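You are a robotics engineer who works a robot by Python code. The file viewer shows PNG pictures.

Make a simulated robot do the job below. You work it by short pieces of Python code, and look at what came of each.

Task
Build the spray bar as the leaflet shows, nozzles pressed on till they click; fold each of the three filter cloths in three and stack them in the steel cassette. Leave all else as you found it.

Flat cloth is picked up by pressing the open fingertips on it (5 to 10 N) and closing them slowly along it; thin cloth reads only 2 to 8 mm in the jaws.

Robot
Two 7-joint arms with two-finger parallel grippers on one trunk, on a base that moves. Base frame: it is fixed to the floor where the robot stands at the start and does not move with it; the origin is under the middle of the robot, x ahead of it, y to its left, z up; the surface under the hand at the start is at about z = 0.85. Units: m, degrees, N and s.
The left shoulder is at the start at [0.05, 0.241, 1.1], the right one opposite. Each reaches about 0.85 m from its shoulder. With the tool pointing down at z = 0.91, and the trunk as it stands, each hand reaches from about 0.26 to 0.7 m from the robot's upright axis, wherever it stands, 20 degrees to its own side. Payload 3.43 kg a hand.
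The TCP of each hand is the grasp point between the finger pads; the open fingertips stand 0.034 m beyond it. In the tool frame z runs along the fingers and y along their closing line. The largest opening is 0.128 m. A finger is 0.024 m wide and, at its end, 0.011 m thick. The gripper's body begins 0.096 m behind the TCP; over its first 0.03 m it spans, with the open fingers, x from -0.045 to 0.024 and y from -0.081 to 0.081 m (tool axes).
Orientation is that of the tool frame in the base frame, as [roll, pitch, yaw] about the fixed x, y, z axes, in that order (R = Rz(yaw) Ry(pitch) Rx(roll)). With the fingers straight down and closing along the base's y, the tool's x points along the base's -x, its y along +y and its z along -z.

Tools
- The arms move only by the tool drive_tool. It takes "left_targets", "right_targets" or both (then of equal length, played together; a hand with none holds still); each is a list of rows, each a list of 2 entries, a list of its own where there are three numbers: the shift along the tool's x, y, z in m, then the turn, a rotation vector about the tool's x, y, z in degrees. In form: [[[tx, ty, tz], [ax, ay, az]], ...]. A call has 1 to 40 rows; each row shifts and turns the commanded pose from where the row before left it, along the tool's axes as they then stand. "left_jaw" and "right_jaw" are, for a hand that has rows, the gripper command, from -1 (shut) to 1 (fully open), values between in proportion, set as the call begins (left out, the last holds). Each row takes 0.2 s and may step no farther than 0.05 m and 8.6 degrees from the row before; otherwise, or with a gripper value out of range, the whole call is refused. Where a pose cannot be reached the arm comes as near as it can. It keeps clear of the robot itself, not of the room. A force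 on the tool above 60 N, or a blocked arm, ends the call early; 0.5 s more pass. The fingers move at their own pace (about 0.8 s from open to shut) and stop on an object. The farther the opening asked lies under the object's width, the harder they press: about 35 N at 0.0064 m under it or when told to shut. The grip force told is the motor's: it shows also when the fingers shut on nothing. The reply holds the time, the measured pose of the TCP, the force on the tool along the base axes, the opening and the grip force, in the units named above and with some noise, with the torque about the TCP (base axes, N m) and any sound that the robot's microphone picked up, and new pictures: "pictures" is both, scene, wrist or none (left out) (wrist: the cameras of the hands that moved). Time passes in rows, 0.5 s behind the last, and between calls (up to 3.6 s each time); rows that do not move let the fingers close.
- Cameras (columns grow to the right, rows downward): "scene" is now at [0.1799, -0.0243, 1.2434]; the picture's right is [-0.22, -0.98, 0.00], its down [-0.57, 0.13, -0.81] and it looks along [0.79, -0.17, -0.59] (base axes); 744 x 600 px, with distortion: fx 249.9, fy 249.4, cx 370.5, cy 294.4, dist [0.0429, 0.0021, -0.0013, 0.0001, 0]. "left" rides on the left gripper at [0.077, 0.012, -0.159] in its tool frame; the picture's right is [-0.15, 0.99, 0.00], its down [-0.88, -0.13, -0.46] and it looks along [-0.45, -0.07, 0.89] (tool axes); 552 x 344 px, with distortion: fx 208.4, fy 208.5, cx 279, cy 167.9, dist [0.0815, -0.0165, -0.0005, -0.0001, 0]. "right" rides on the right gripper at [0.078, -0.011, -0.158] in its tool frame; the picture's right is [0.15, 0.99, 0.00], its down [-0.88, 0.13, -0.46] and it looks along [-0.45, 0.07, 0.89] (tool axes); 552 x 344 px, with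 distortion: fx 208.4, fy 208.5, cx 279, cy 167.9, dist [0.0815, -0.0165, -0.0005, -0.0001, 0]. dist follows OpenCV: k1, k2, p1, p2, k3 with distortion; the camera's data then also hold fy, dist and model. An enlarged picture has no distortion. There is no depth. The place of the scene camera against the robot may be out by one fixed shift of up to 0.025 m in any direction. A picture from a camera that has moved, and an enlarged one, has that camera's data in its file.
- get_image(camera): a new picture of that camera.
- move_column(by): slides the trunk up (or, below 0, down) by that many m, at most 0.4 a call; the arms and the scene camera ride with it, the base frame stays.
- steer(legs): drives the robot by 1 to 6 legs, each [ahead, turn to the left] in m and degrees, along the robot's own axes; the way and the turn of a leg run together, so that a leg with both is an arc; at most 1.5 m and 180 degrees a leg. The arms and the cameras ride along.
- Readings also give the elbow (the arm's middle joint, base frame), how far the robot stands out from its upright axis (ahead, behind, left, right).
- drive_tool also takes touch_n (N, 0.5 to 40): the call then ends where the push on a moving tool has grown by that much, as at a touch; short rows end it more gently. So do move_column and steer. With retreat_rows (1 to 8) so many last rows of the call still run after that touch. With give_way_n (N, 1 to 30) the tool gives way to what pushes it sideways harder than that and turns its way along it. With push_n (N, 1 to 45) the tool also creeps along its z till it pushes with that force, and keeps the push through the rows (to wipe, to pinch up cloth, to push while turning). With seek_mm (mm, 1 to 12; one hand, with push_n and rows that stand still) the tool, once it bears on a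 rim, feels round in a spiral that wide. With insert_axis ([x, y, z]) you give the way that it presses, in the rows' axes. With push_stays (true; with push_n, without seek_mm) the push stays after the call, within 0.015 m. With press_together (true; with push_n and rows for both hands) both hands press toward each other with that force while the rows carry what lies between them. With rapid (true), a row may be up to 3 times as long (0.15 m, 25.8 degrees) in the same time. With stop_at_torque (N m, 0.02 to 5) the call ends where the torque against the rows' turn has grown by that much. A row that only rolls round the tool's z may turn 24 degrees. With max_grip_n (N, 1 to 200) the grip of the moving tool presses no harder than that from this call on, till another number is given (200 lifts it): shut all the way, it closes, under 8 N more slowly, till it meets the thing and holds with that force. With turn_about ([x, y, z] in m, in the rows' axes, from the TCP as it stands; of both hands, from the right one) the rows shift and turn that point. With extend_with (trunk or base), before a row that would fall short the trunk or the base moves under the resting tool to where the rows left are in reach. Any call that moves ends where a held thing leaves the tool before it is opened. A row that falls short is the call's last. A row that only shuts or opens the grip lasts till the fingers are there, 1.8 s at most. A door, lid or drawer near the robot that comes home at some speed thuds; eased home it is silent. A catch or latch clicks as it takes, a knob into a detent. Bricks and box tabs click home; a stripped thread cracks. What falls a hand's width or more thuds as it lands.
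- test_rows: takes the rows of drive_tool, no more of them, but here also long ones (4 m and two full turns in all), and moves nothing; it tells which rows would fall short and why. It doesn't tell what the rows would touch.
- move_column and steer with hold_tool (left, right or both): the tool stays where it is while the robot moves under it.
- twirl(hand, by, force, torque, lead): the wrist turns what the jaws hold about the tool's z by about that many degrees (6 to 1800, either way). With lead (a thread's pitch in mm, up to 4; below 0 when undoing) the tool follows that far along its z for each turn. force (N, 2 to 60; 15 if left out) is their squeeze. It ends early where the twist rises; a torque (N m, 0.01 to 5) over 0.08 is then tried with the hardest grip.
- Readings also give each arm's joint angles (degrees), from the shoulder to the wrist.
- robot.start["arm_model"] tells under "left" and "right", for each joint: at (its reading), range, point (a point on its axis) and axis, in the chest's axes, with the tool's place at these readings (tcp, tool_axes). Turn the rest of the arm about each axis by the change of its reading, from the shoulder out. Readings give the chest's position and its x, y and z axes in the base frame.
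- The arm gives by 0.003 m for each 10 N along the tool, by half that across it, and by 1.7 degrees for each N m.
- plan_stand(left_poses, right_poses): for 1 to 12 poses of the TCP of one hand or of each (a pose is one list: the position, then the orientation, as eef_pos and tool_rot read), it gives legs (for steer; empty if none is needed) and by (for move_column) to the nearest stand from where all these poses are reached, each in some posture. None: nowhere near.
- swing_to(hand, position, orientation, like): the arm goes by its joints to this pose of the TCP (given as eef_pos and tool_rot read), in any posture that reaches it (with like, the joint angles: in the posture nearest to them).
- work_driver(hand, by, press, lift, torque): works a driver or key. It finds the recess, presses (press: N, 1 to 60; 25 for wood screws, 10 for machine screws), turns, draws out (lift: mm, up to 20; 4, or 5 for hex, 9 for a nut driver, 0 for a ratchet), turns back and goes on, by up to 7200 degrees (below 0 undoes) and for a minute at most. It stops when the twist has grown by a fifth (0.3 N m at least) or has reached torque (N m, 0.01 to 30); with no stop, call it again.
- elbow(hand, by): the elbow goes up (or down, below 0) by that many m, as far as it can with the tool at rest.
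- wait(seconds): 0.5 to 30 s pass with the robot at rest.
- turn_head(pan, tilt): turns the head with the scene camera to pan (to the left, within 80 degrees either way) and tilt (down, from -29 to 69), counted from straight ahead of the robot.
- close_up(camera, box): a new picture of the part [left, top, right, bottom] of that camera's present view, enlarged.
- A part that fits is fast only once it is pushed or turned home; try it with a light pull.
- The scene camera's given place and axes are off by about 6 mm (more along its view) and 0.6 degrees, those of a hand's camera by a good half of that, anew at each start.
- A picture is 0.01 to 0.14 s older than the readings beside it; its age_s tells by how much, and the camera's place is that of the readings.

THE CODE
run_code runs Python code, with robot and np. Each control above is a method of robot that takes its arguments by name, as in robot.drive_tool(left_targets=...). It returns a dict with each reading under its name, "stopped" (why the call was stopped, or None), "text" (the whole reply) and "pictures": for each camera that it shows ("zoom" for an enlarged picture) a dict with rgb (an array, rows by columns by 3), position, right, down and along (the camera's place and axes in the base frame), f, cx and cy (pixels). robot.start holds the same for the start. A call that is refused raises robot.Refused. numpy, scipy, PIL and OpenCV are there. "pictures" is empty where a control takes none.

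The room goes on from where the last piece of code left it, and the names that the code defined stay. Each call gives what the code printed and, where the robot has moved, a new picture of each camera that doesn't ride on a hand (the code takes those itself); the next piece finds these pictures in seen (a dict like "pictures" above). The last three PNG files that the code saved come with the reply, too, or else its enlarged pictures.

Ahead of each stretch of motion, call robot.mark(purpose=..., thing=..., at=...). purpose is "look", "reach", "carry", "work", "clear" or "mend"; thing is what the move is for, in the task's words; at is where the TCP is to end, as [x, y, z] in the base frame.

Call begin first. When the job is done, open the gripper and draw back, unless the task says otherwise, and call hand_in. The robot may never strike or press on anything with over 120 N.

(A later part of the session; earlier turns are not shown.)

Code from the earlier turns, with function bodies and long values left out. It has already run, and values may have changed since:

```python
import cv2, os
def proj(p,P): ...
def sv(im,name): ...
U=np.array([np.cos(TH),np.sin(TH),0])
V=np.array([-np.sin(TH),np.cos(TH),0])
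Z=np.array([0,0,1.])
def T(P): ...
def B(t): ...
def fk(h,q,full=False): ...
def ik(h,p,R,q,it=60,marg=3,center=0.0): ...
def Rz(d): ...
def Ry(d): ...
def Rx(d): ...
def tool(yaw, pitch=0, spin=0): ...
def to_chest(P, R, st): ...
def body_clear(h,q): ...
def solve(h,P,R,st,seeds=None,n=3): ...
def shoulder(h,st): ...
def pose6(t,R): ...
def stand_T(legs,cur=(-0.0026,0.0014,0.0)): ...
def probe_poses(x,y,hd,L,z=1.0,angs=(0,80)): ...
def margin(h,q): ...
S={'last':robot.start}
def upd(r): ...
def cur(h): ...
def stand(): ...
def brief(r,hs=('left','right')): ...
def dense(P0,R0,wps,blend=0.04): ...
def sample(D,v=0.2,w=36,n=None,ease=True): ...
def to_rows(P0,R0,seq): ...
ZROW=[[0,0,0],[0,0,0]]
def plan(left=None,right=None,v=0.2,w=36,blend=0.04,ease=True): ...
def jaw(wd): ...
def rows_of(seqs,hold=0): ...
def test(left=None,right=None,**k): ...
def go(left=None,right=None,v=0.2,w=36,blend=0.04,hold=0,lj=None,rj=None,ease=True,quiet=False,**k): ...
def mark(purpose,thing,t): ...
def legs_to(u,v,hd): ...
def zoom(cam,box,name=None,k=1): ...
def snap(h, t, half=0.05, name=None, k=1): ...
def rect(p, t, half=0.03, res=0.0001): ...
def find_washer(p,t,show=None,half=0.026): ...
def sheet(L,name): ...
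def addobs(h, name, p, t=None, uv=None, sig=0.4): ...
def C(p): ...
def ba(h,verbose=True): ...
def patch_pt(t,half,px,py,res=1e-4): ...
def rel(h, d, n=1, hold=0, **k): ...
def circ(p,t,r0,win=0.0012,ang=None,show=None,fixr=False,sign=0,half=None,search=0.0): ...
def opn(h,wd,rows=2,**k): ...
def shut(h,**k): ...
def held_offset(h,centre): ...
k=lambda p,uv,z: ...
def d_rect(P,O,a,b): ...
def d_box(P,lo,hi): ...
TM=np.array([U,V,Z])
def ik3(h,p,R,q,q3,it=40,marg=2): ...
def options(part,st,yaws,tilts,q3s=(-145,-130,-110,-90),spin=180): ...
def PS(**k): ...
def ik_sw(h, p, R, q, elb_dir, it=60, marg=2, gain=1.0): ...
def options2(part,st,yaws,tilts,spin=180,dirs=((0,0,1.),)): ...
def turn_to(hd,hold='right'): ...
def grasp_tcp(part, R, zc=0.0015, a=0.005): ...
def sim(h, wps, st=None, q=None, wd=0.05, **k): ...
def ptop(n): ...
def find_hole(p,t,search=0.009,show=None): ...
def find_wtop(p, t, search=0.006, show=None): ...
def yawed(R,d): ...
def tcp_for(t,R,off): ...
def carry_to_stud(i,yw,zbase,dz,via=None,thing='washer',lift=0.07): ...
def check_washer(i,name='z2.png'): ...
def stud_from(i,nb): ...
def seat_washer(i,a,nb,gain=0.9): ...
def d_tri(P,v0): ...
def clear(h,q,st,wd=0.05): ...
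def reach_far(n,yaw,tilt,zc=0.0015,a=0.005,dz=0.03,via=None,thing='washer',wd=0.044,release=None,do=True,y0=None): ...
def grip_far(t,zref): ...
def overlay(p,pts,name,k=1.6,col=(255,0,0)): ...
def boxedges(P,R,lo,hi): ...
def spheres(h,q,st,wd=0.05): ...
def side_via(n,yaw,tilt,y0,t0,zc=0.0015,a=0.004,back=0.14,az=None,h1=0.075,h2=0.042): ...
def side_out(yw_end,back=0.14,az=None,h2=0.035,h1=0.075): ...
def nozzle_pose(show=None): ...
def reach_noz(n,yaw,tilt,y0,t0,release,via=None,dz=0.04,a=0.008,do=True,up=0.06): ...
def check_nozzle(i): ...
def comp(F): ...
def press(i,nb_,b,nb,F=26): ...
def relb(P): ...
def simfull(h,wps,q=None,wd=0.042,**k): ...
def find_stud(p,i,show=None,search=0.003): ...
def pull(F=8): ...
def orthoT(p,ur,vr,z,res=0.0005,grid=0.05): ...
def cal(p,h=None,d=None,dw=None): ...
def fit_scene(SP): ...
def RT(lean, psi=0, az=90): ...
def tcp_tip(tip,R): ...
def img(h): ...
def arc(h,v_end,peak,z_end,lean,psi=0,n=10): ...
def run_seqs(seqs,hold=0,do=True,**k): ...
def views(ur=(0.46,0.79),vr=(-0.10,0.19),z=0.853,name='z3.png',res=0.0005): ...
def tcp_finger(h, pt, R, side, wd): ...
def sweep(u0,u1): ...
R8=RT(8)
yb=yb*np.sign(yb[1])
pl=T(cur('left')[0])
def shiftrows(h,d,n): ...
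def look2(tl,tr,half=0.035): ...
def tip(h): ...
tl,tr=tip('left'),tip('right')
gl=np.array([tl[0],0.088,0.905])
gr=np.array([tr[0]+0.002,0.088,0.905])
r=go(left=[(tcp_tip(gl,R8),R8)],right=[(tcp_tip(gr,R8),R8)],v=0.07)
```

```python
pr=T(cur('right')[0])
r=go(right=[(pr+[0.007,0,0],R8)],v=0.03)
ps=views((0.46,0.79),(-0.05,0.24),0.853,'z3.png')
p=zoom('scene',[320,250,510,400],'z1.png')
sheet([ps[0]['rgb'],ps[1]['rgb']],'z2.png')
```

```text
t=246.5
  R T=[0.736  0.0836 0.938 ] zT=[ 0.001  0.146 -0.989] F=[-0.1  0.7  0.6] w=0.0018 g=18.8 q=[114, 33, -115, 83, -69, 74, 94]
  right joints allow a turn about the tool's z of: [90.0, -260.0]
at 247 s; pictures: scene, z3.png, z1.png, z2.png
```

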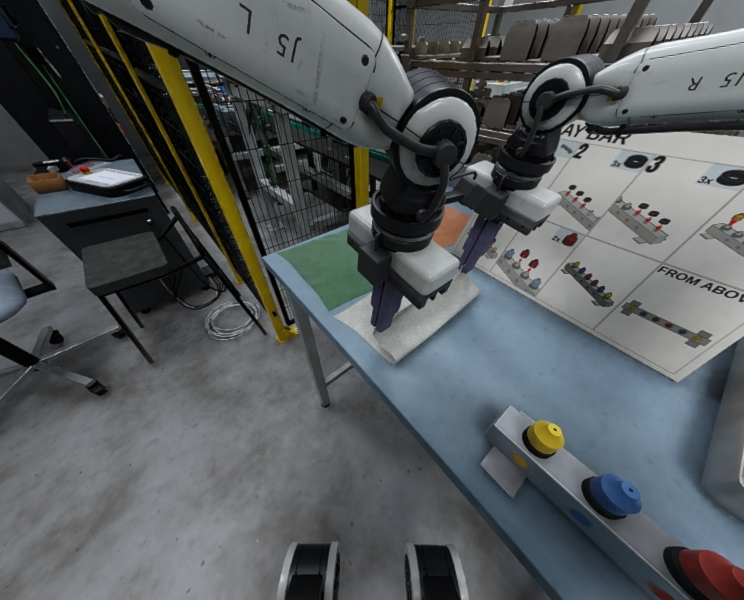

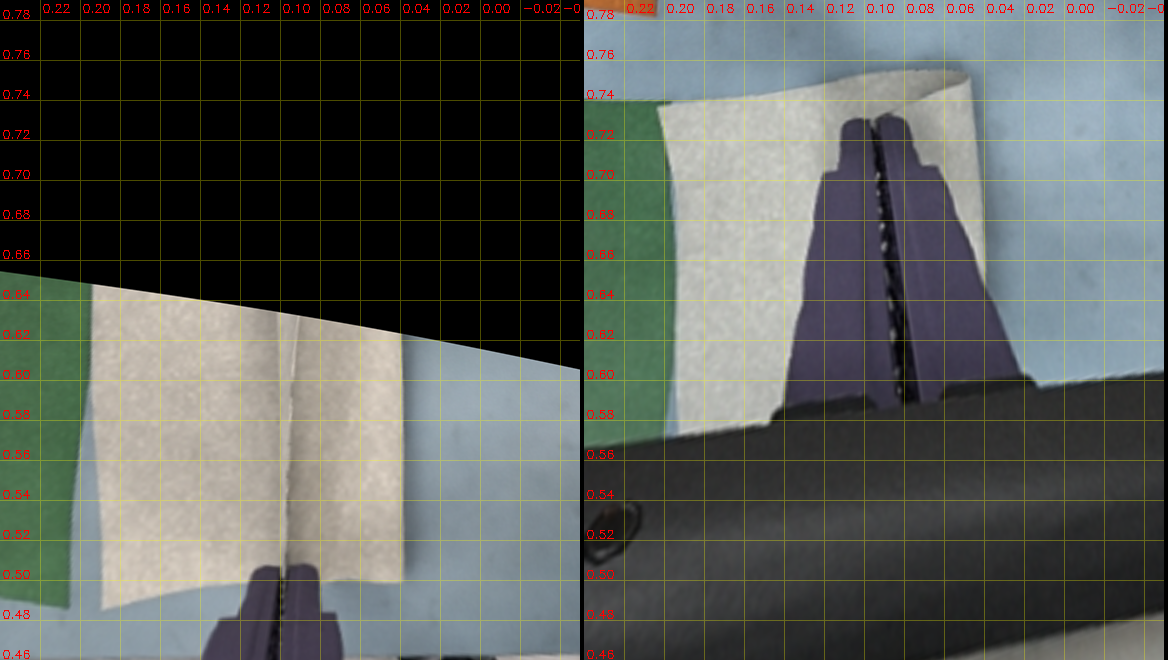

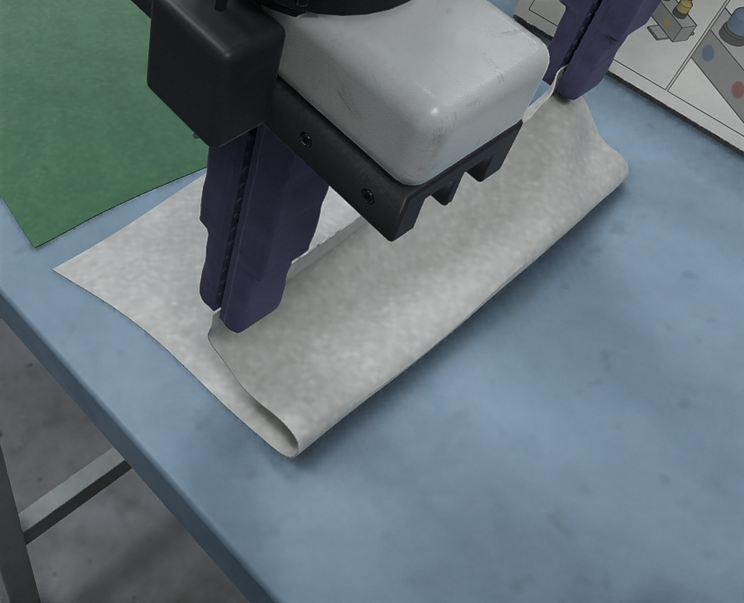

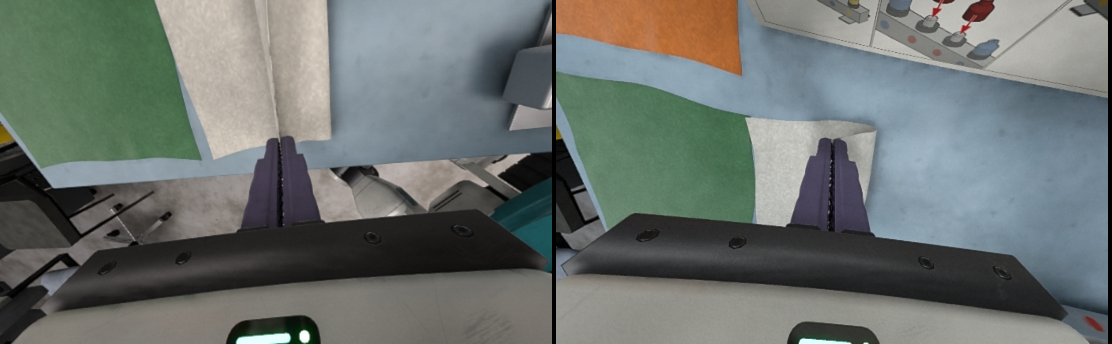

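```python
tl,tr=tip('left'),tip('right')
R0=RT(0); R4=RT(4)
def wp(h,t0,L): return [(tcp_tip((t0[0],v,z),RT(le)),RT(le)) for v,z,le in L]
path=[(0.03,0.935,6),(-0.045,0.93,4)]
mark('mend','white filter cloth',tcp_tip((tl[0],-0.045,0.93),R4))
L_,R_=wp('left',tl,path),wp('right',tr-[0.001,0,0],path)
test(L_,R_,v=0.12)
r=go(left=L_,right=R_,v=0.12)
ps=views((0.46,0.79),(-0.08,0.24),0.853,'z3.png')
p=zoom('scene',[320,250,540,430],'z1.png')
```

```text
every row is in reach
t=248.7
  L T=[ 0.5131 -0.0479  0.964 ] zT=[ 0.     0.071 -0.997] F=[ 0.3 -0.3  0.5] w=0.0018 g=10.4 q=[136, -10, -110, 96, -46, 67, 38]
  R T=[ 0.7355 -0.0471  0.9635] zT=[ 0.001  0.072 -0.997] F=[1.1 1.6 0. ] w=0.0018 g=18.4 q=[126, 53, -118, 105, -70, 82, 96]
  left joints allow a turn about the tool's z of: [220.0, -70.0]
  right joints allow a turn about the tool's z of: [80.0, -270.0]
at 249 s; pictures: scene, z3.png, z1.png
```

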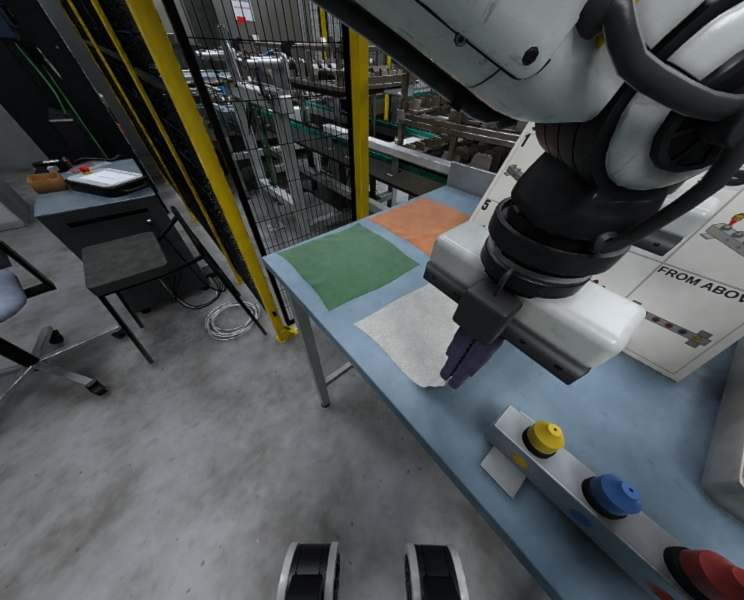

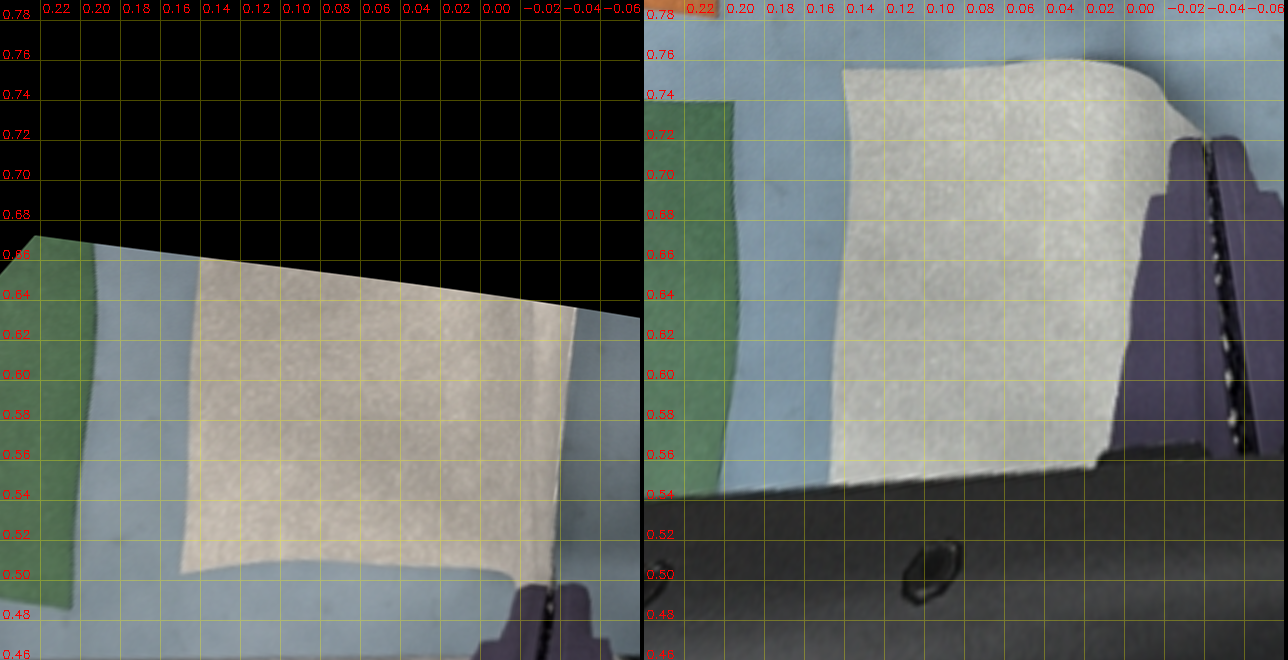

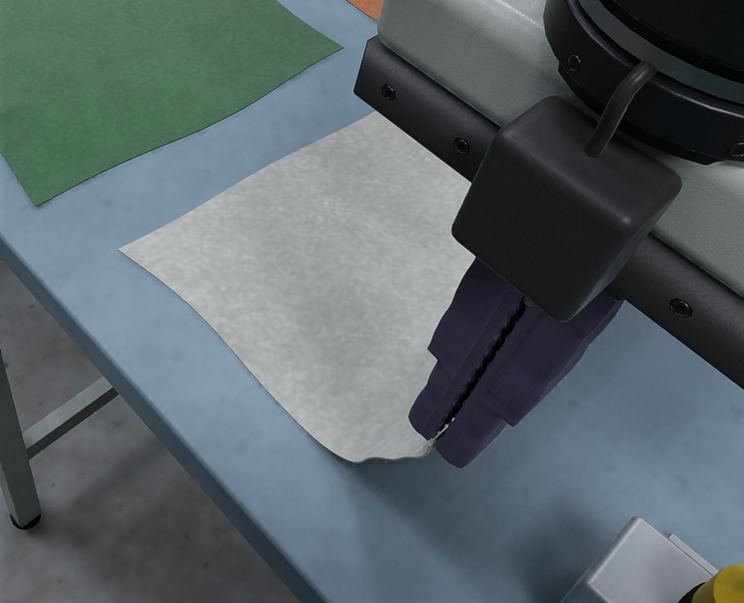

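```python
tl,tr=tip('left'),tip('right'); print(tl,tr)
def arc2(h,vf,v_end,z_end,lean1,n=9,u_end=None,rad=None):
    # swing the tips round the fold line at vf, from where they are to (v_end,z_end)
    P,R=cur(h); t0=tip(h); zt=T(R[:,2]); lean0=np.degrees(np.arcsin(zt[1]))
    a0=np.arctan2(t0[2]-0.852,t0[1]-vf); a1=np.arctan2(z_end-0.852,v_end-vf); r0=np.hypot(t0[2]-0.852,t0[1]-vf); r1=np.hypot(z_end-0.852,v_end-vf)
    out=[]
    for f in np.linspace(0,1,n+1)[1:]:
        g=f*f*(3-2*f)*0.5+f*0.5; a=a0+(a1-a0)*g; rr=r0+(r1-r0)*g
        if rad is not None: rr+=(rad-(r0+r1)/2)*np.sin(np.pi*g)
        Rf=RT(lean0+(lean1-lean0)*g); u=t0[0] if u_end is None else t0[0]+(u_end-t0[0])*g
        out.append((B(tcp_tip((u,vf+rr*np.cos(a),0.852+rr*np.sin(a)),Rf)),Rf))
    return out
sq={'left':arc2('left',-0.021,0.055,0.863,-14,7,u_end=tl[0]+0.003,rad=0.072),'right':arc2('right',-0.026,0.044,0.863,-14,7,u_end=tr[0]+0.003,rad=0.068)}
for P,R in sq['left']: print(T(P+0.034*R[:,2]).round(3))
mark('work','white filter cloth',T(sq['left'][-1][0]))
r=run_seqs(sq)
ps=views((0.46,0.79),(-0.08,0.24),0.853,'z3.png')
p=zoom('scene',[340,260,540,420],'z1.png')
```

```text
[ 0.5131 -0.0455  0.9301] [ 0.7356 -0.0446  0.9296]
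[ 0.513 -0.031  0.93 ]
[ 0.514 -0.012  0.927]
[0.514 0.008 0.919]
[0.515 0.026 0.906]
[0.515 0.041 0.891]
[0.516 0.05  0.875]
[0.516 0.055 0.863]
t=250.7
  L T=[0.5159 0.0632 0.896 ] zT=[-0.    -0.239 -0.971] F=[-0.4  0.1  1.1] w=0.0018 g=10.2 q=[116, 9, -118, 92, -49, 64, 16]
  R T=[0.7372 0.0514 0.8956] zT=[ 0.001 -0.245 -0.969] F=[ 1.6  0.4 -0.1] w=0.0018 g=18.7 q=[108, 21, -119, 67, -66, 91, 89]
  left joints allow a turn about the tool's z of: [200.0, -180.0]
  right joints allow a turn about the tool's z of: [90.0, -260.0]
at 251 s; pictures: scene, z3.png, z1.png
```

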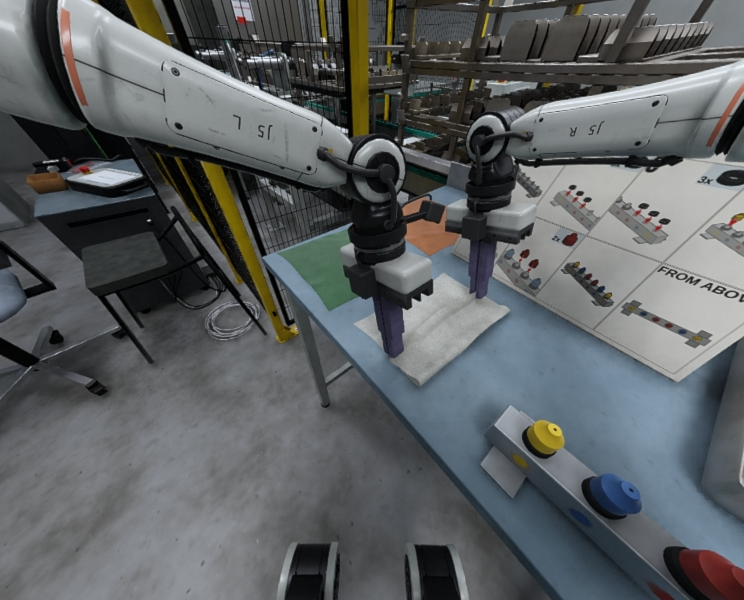

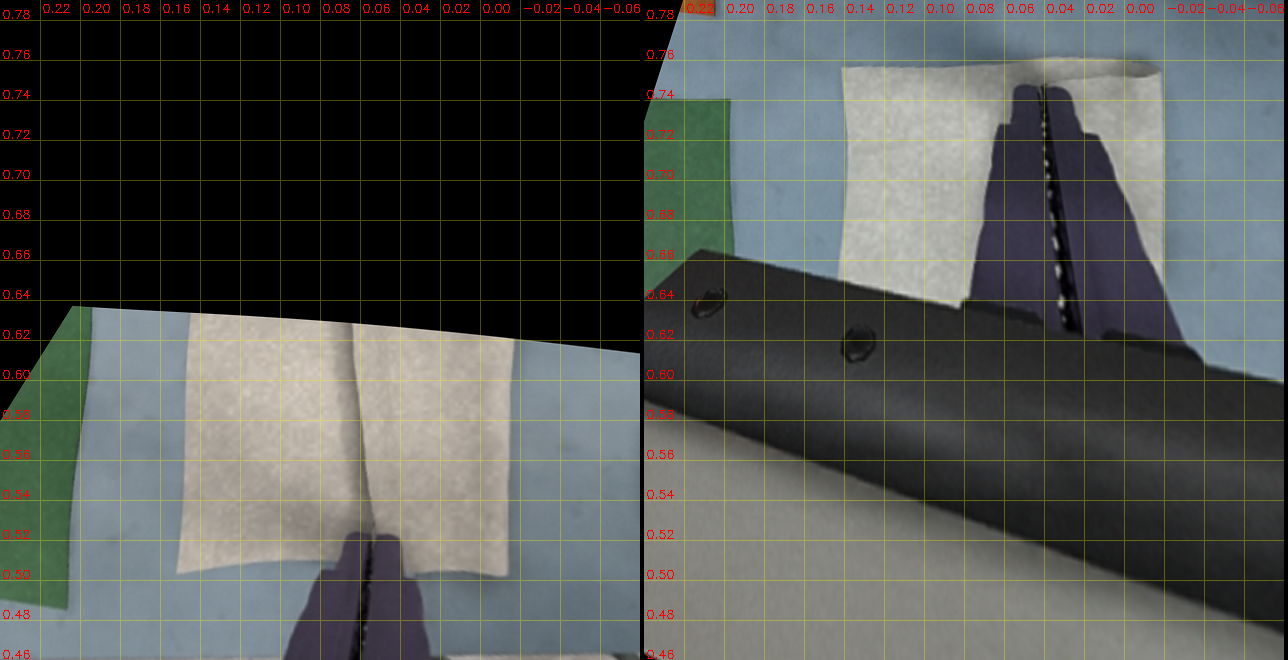

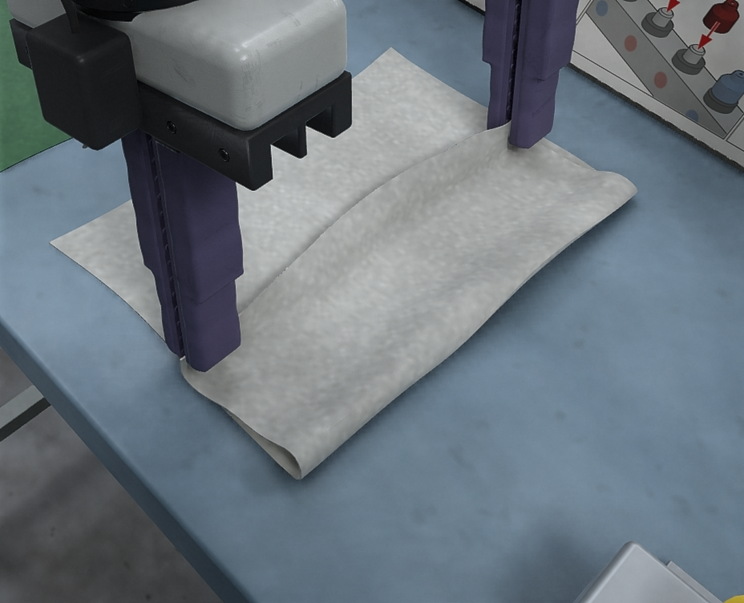

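```python
tl,tr=tip('left'),tip('right')
hl=np.array([0.523,0.137,0.875]); hr=np.array([0.737,0.126,0.875])
mark('clear','white filter cloth',tcp_tip(hl,R0))
r=upd(robot.drive_tool(left_targets=[ZROW]*1,right_targets=[ZROW]*1,left_jaw=jaw(0.02),right_jaw=jaw(0.02)))
L_=[(tcp_tip(tl+[0,0.03,0.008],RT(-10)),RT(-10),0.015),(tcp_tip(hl,R0),R0)]
R_=[(tcp_tip(tr+[0,0.035,0.006],RT(-10)),RT(-10),0.015),(tcp_tip(hr,R0),R0)]
r=go(left=L_,right=R_,v=0.09)
ps=views((0.46,0.79),(-0.08,0.24),0.852,'z3.png')
p=zoom('scene',[320,260,540,420],'z1.png')
```

```text
t=253.4
  L T=[0.5234 0.1372 0.9094] zT=[ 0.  0. -1.] F=[ 1.8 -0.7 -0.9] w=0.0198 g=0.1 q=[121, 7, -123, 87, -55, 67, 14]
  R T=[0.7373 0.1261 0.909 ] zT=[-0.    -0.002 -1.   ] F=[1.5 0.2 0.7] w=0.0198 g=0.1 q=[107, 18, -114, 61, -67, 82, 88]
  left joints allow a turn about the tool's z of: [190.0, -180.0]
  right joints allow a turn about the tool's z of: [90.0, -260.0]
at 253 s; pictures: scene, z3.png, z1.png
```

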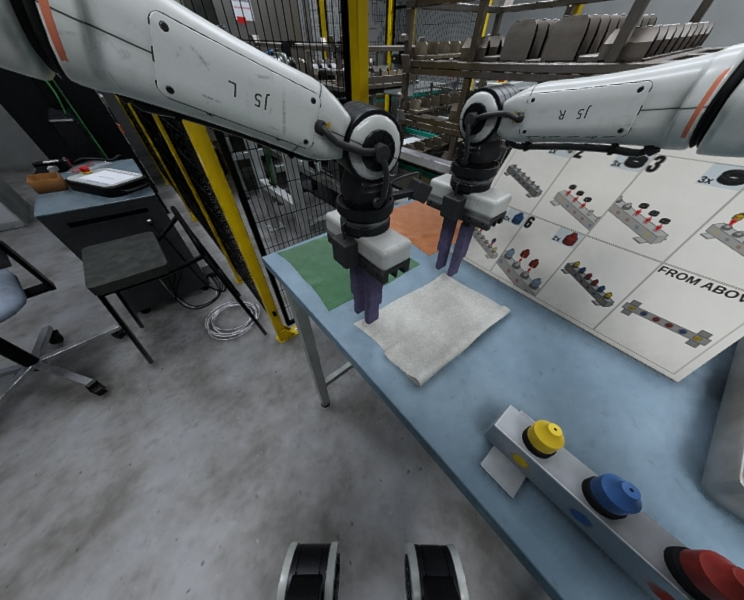

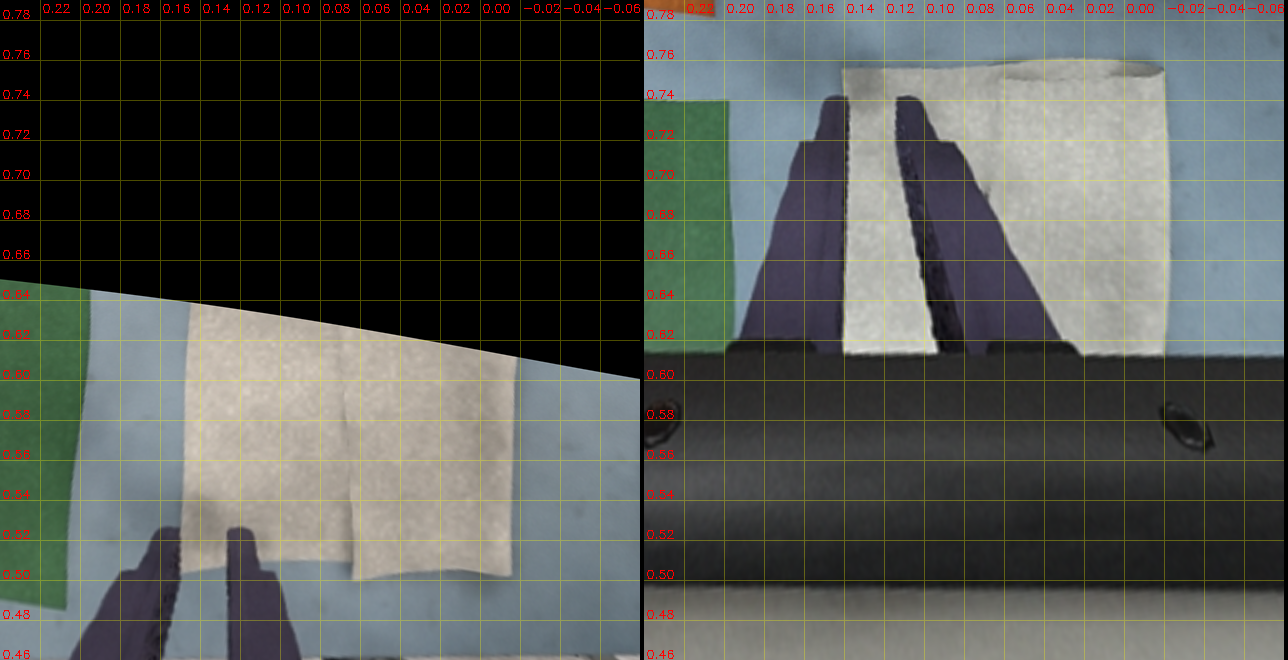

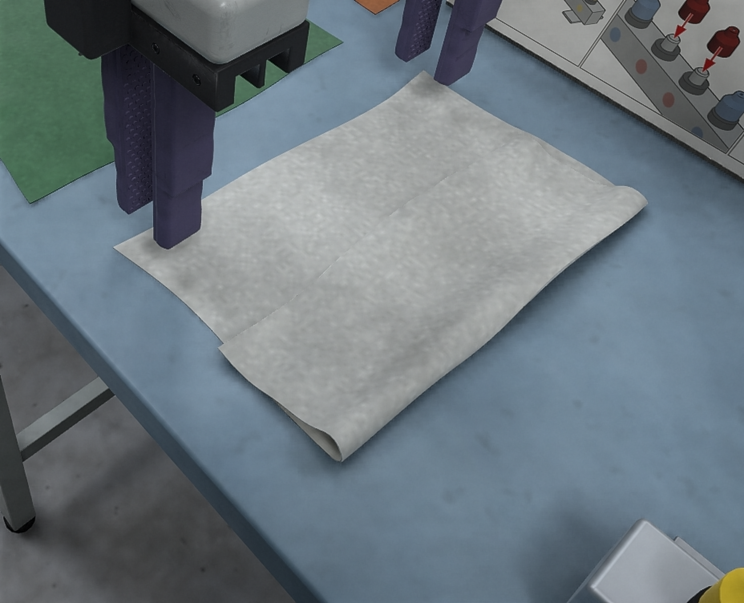

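```python
def fine(tl,tr,half=0.03,z=0.8515,name='z2.png'):
    o=[]
    for h,t in (('left',tl),('right',tr)):
        p=C(snap(h,(t[0],t[1],z),half*1.1))
        o.append(orthoT(p,(t[0]-half,t[0]+half),(t[1]-half,t[1]+half),z,0.0001,0.01)[0])
    sheet(o,name)
fine((0.525,0.14),(0.74,0.13))
```

```text
at 253 s; pictures: z2.png
```

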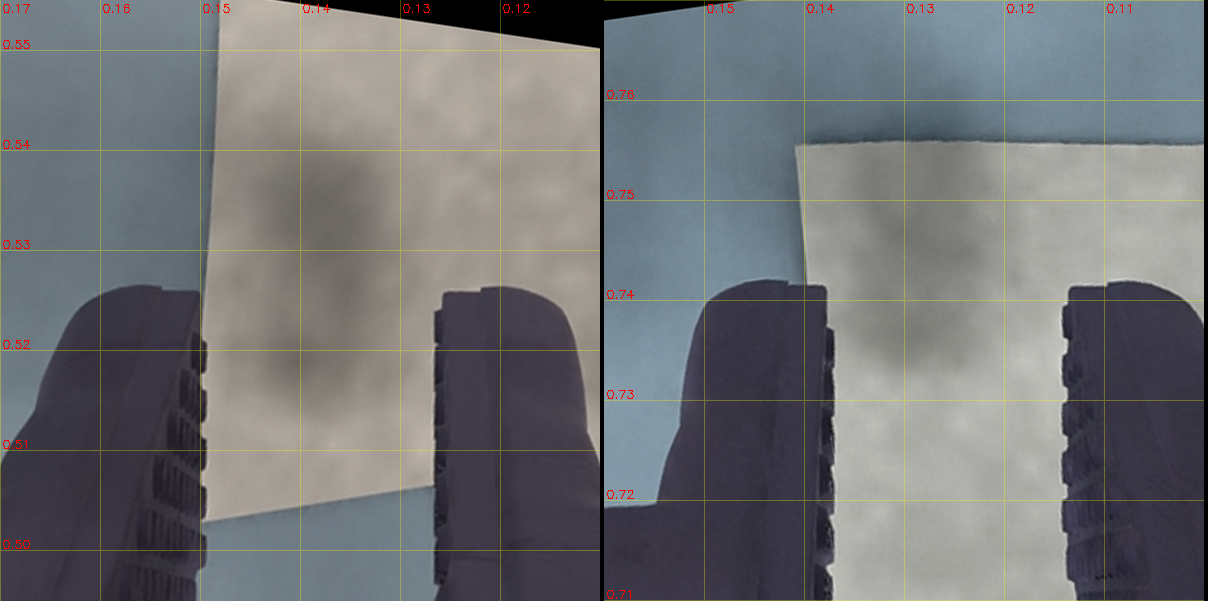

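```python
gl=np.array([0.519,0.1352,0.8875]); gr=np.array([0.741,0.1253,0.8875])
mark('reach','white filter cloth',gl)
r=go(left=[(gl,R0)],right=[(gr,R0)],v=0.08)
def pinch(hs=('left','right'),f=7,g=20,n1=3,n2=5):
    r=upd(robot.drive_tool(**{h+'_targets':[ZROW]*n1 for h in hs},push_n=f)); brief(r,hs)
    r=upd(robot.drive_tool(**{h+'_targets':[ZROW]*n2 for h in hs},**{h+'_jaw':-1 for h in hs},push_n=f,max_grip_n=g)); brief(r,hs); return r
r=pinch(g=15)
_=look2((0.519,0.135,0.855),(0.741,0.125,0.855))
ps=views((0.46,0.79),(-0.08,0.24),0.852,'z3.png')
```

```text
t=254.5
  L T=[0.5184 0.135  0.8871] zT=[-0.    -0.002 -1.   ] F=[ 0.8 -0.   0.6] w=0.0198 g=0.1 q=[119, 7, -124, 89, -57, 64, 16]
  R T=[0.741  0.1244 0.8873] zT=[-0.002  0.    -1.   ] F=[ 1.7 -0.4  1.5] w=0.0198 g=0.1 q=[105, 19, -115, 61, -68, 80, 88]
  left joints allow a turn about the tool's z of: [190.0, -170.0]
  right joints allow a turn about the tool's z of: [90.0, -260.0]
t=255.4
  L T=[0.5185 0.135  0.8856] zT=[ 0.002 -0.    -1.   ] F=[-0.3  0.   6.6] w=0.0198 g=0.2 q=[119, 7, -124, 89, -57, 64, 16]
  R T=[0.741  0.1246 0.8853] zT=[ 0.  0. -1.] F=[ 1.  -1.1  6.9] w=0.0198 g=0.2 q=[104, 19, -115, 61, -68, 80, 87]
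  left joints allow a turn about the tool's z of: [190.0, -170.0]
  right joints allow a turn about the tool's z of: [90.0, -260.0]
t=257.9
  L T=[0.5191 0.1348 0.8857] zT=[ 0.    -0.003 -1.   ] F=[ 0.5 -1.3  7.3] w=0.0000 g=23.8 q=[119, 7, -124, 89, -57, 64, 16]
  R T=[0.7405 0.1248 0.8853] zT=[ 0.003  0.003 -1.   ] F=[ 1.1 -0.7  5.8] w=0.0000 g=27.1 q=[104, 19, -115, 61, -68, 79, 88]
  left joints allow a turn about the tool's z of: [190.0, -170.0]
  right joints allow a turn about the tool's z of: [90.0, -260.0]
at 258 s; pictures: scene, z1.png, z2.png, z3.png
```

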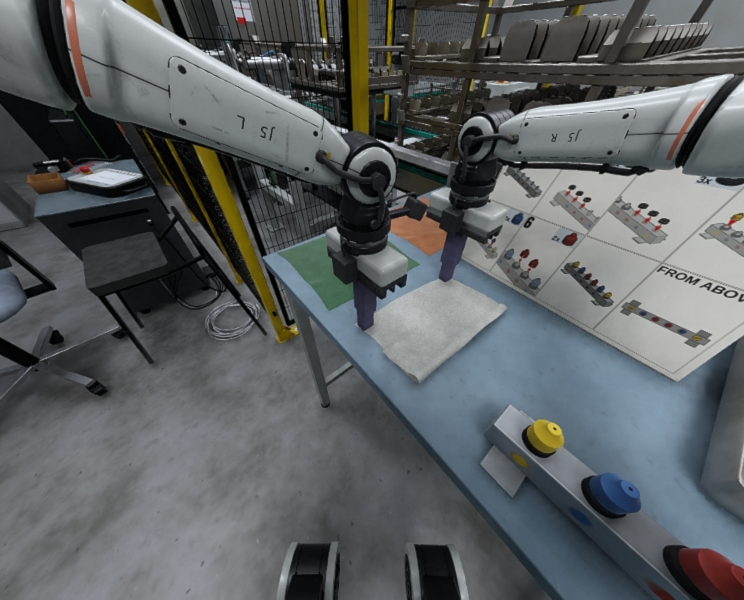

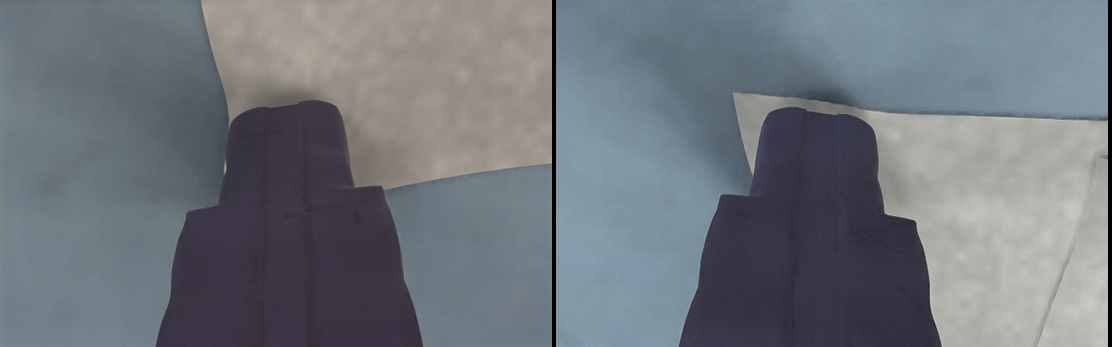

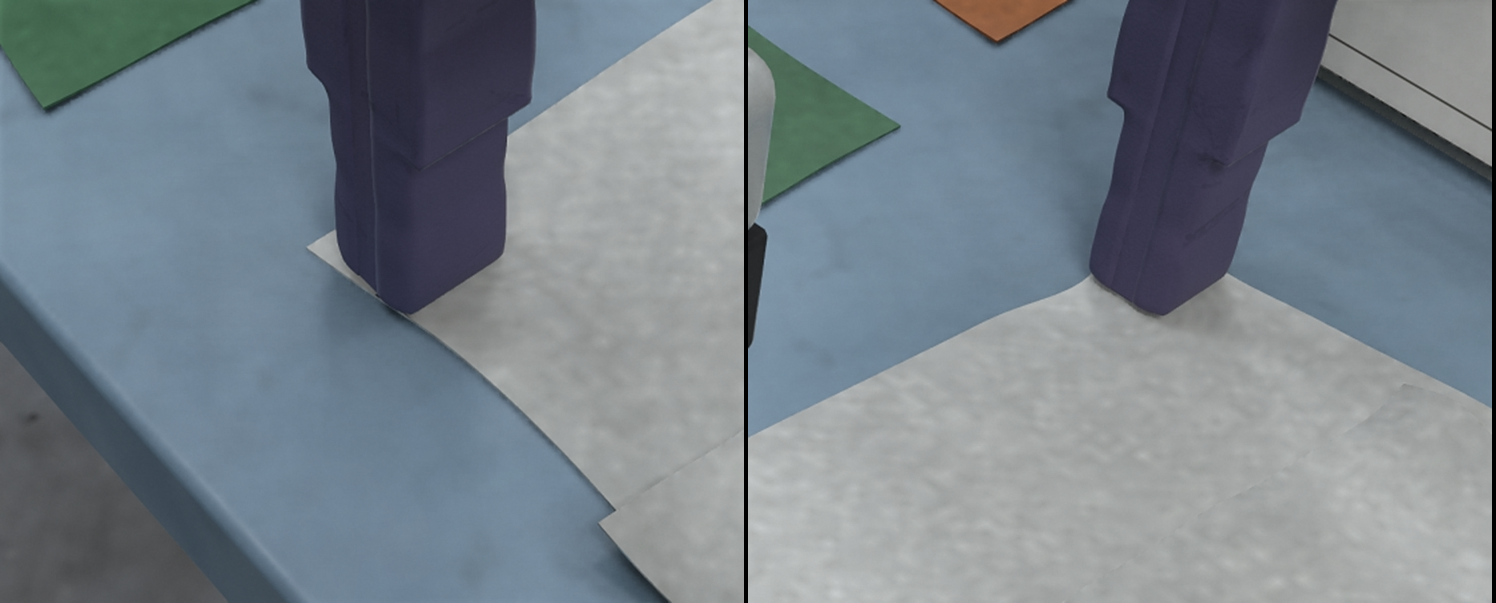

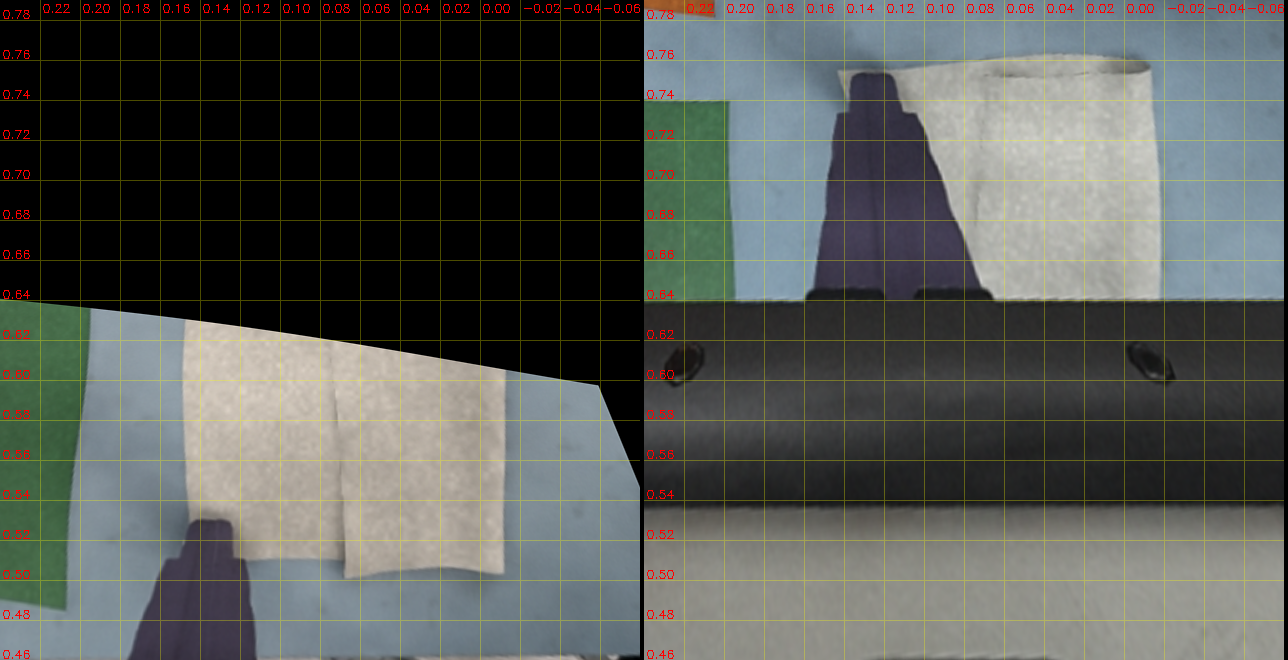

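```python
pl=T(cur('left')[0]); pr=T(cur('right')[0])
mark('mend','white filter cloth',pl+[0,0,0.014])
r=go(left=[(pl+[0,-0.001,0.016],R0)],right=[(pr+[0,0.001,0.016],R0)],v=0.08,lj=0.032,rj=0.032)
fine((0.525,0.14),(0.74,0.13))
ps=views((0.46,0.79),(-0.08,0.24),0.852,'z3.png')
```

```text
t=259.0
  L T=[0.5181 0.1338 0.8985] zT=[-0.003  0.    -1.   ] F=[ 0.5 -0.8 -0.5] w=0.0321 g=0.0 q=[120, 7, -123, 89, -56, 66, 15]
  R T=[0.7407 0.1259 0.8982] zT=[-0.003 -0.003 -1.   ] F=[ 0.9  0.7 -0.6] w=0.0321 g=0.1 q=[105, 18, -114, 60, -67, 81, 87]
  left joints allow a turn about the tool's z of: [190.0, -170.0]
  right joints allow a turn about the tool's z of: [90.0, -260.0]
at 259 s; pictures: scene, z2.png, z3.png
```

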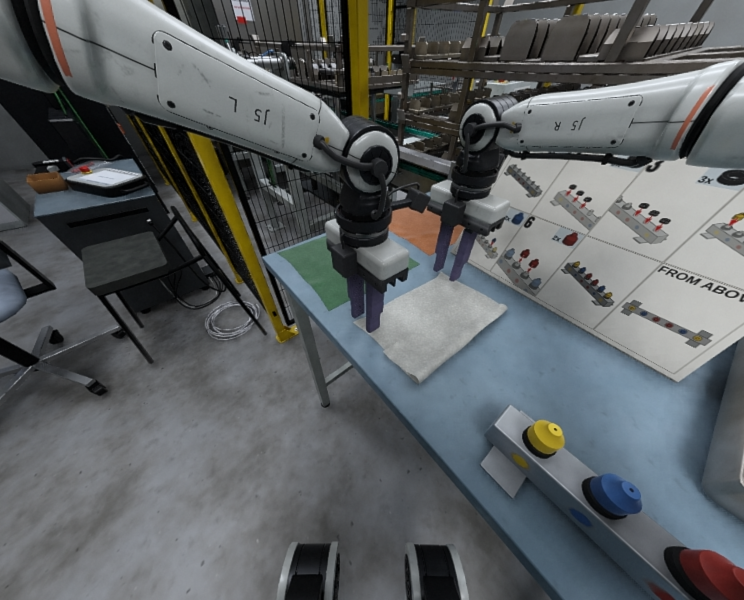

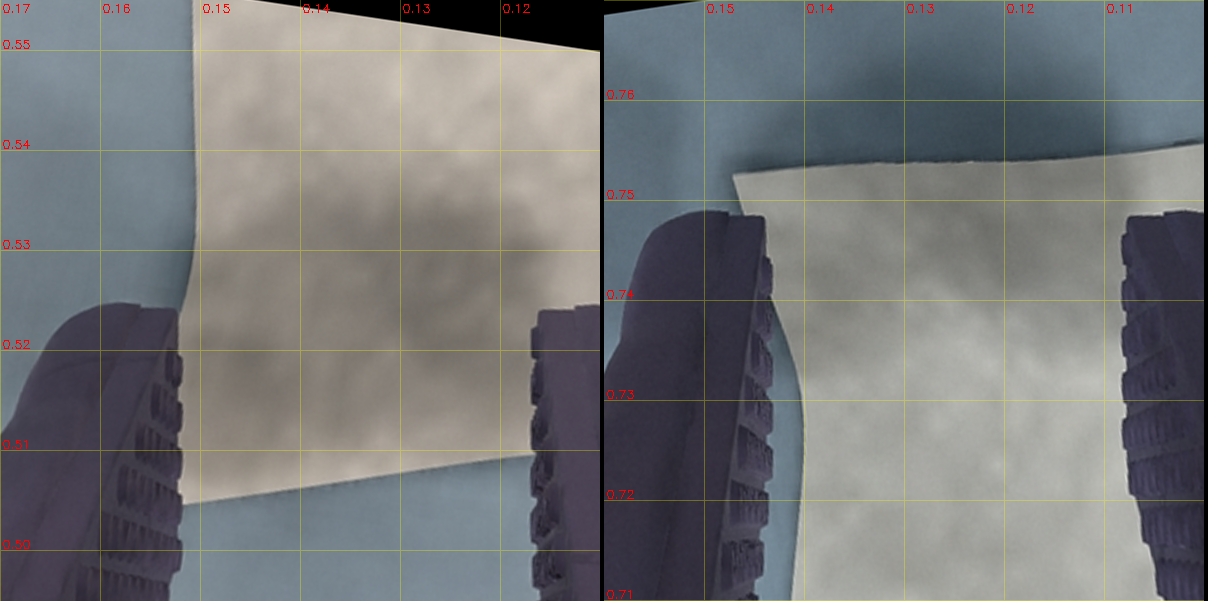

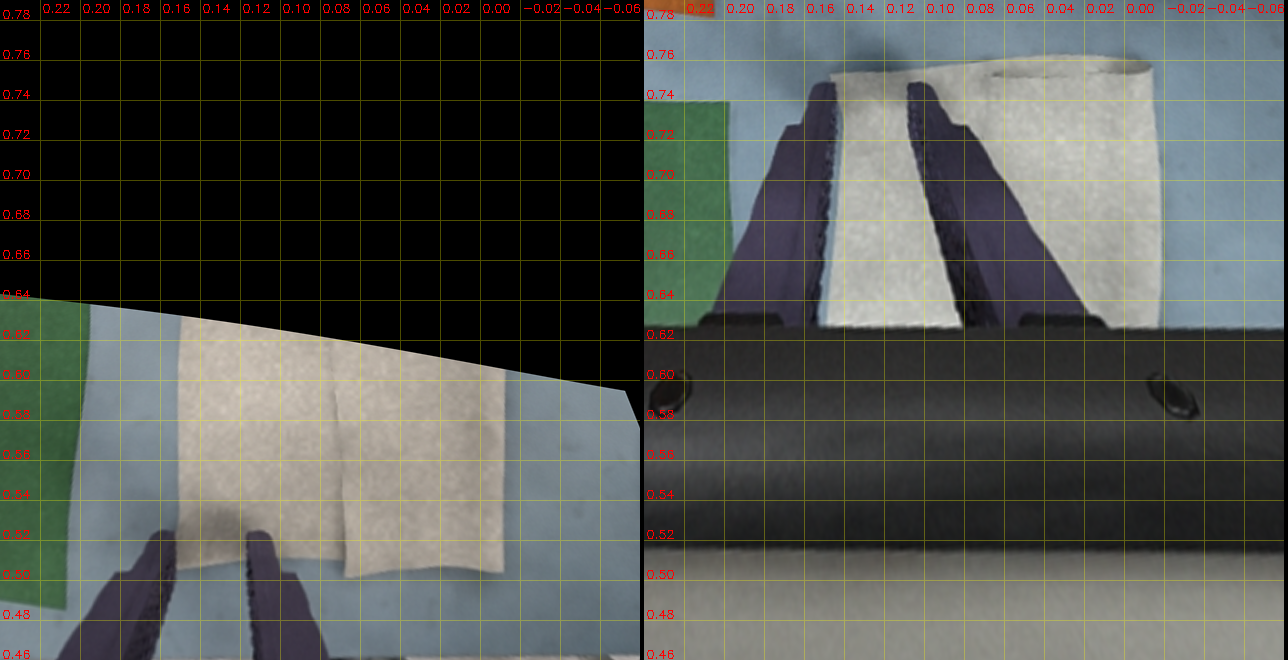

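```python
c=snap('scene',(0.503,0.01,0.855),0.03); c2=snap('scene',(0.755,0.01,0.855),0.04)
sheet([c['rgb'],c2['rgb']],'z1.png')
cc=C(c)
vs=np.arange(0.08,-0.03,-0.0001); zs=np.arange(0.875,0.845,-0.0001); A,Bv=np.meshgrid(zs,vs,indexing='ij')
uv=proj(cc,0.5035*U+Bv.ravel()[:,None]*V+A.ravel()[:,None]*Z).astype(np.float32)
im=cv2.remap(np.ascontiguousarray(c['rgb']),uv[:,0].reshape(A.shape),uv[:,1].reshape(A.shape),cv2.INTER_CUBIC)
for y in np.arange(-0.02,0.08,0.01): j=int((0.08-y)/0.0001); cv2.line(im,(j,0),(j,20),(255,0,0),1); cv2.putText(im,'%.2f'%y,(j+2,12),0,0.4,(255,0,0),1)
for z in (0.85,0.86,0.87): i=int((0.875-z)/0.0001); cv2.line(im,(0,i),(20,i),(255,0,0),1)
sv(im,'z2.png')
p=zoom('scene',[460,110,744,400],'z3.png')
```

```text
at 259 s; pictures: z1.png, z2.png, z3.png
```

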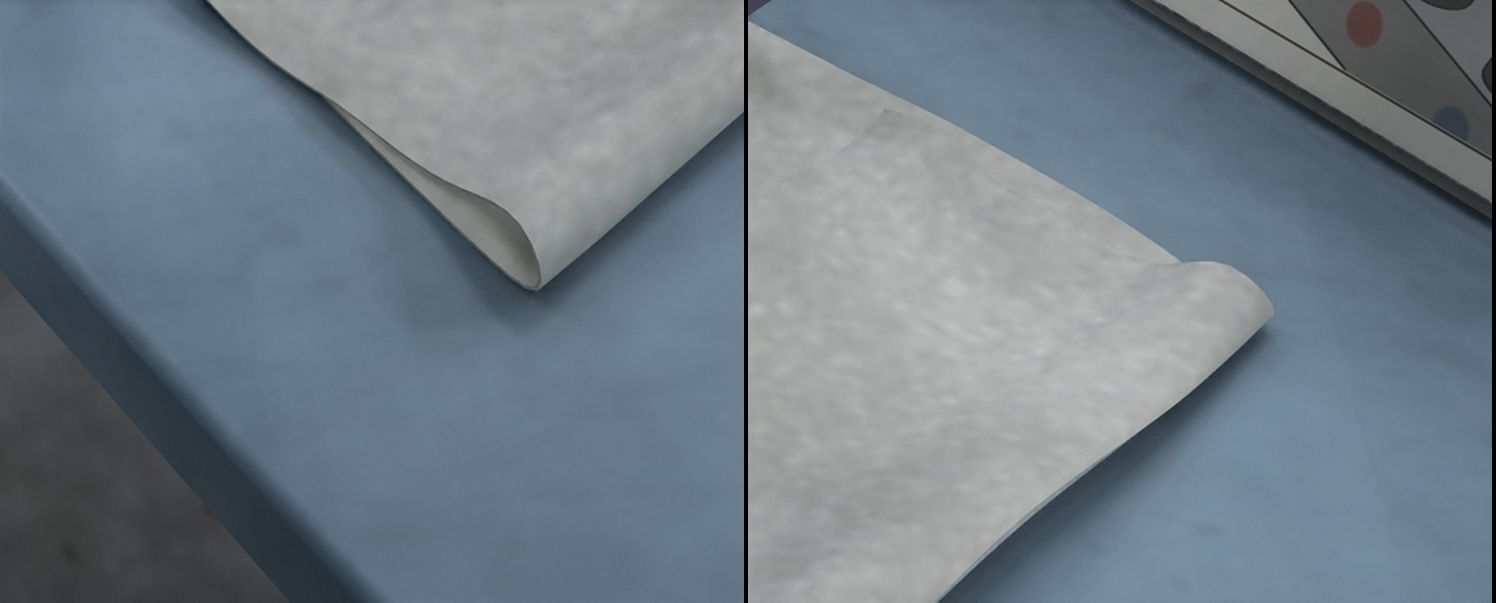

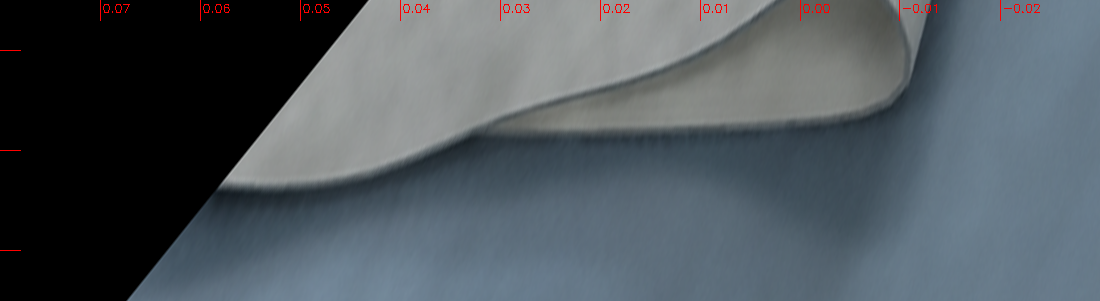

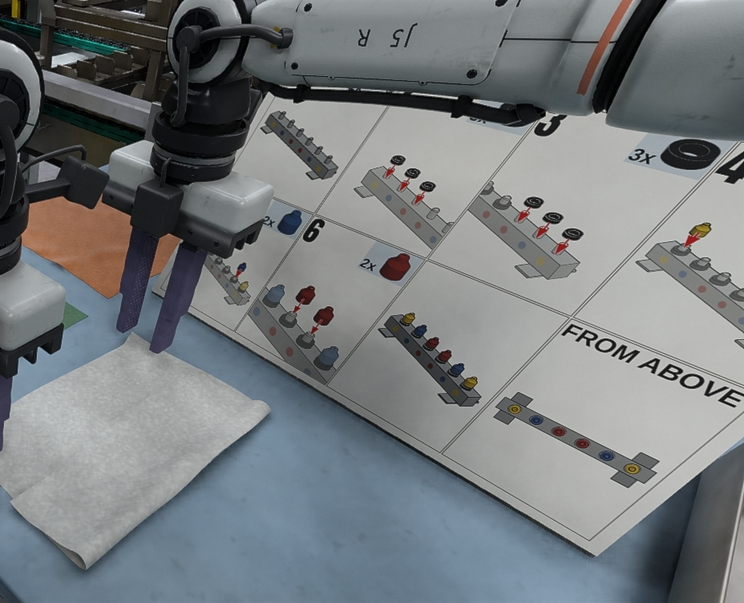

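```python
print(stand(), S['last']['stands out'])
print(robot.start['arm_model']['left'].keys() if hasattr(robot.start['arm_model']['left'],'keys') else robot.start['arm_model']['left'])
```

```text
(0.24144650568099224, -0.2248781778973642, 50.099999999999994, 1.1012) [0.67, 0.28, 0.33, 0.39]
dict_keys(['at', 'range', 'point', 'axis', 'slides', 'tcp', 'tool_axes'])
at 259 s; pictures: none, as the robot has not moved
```

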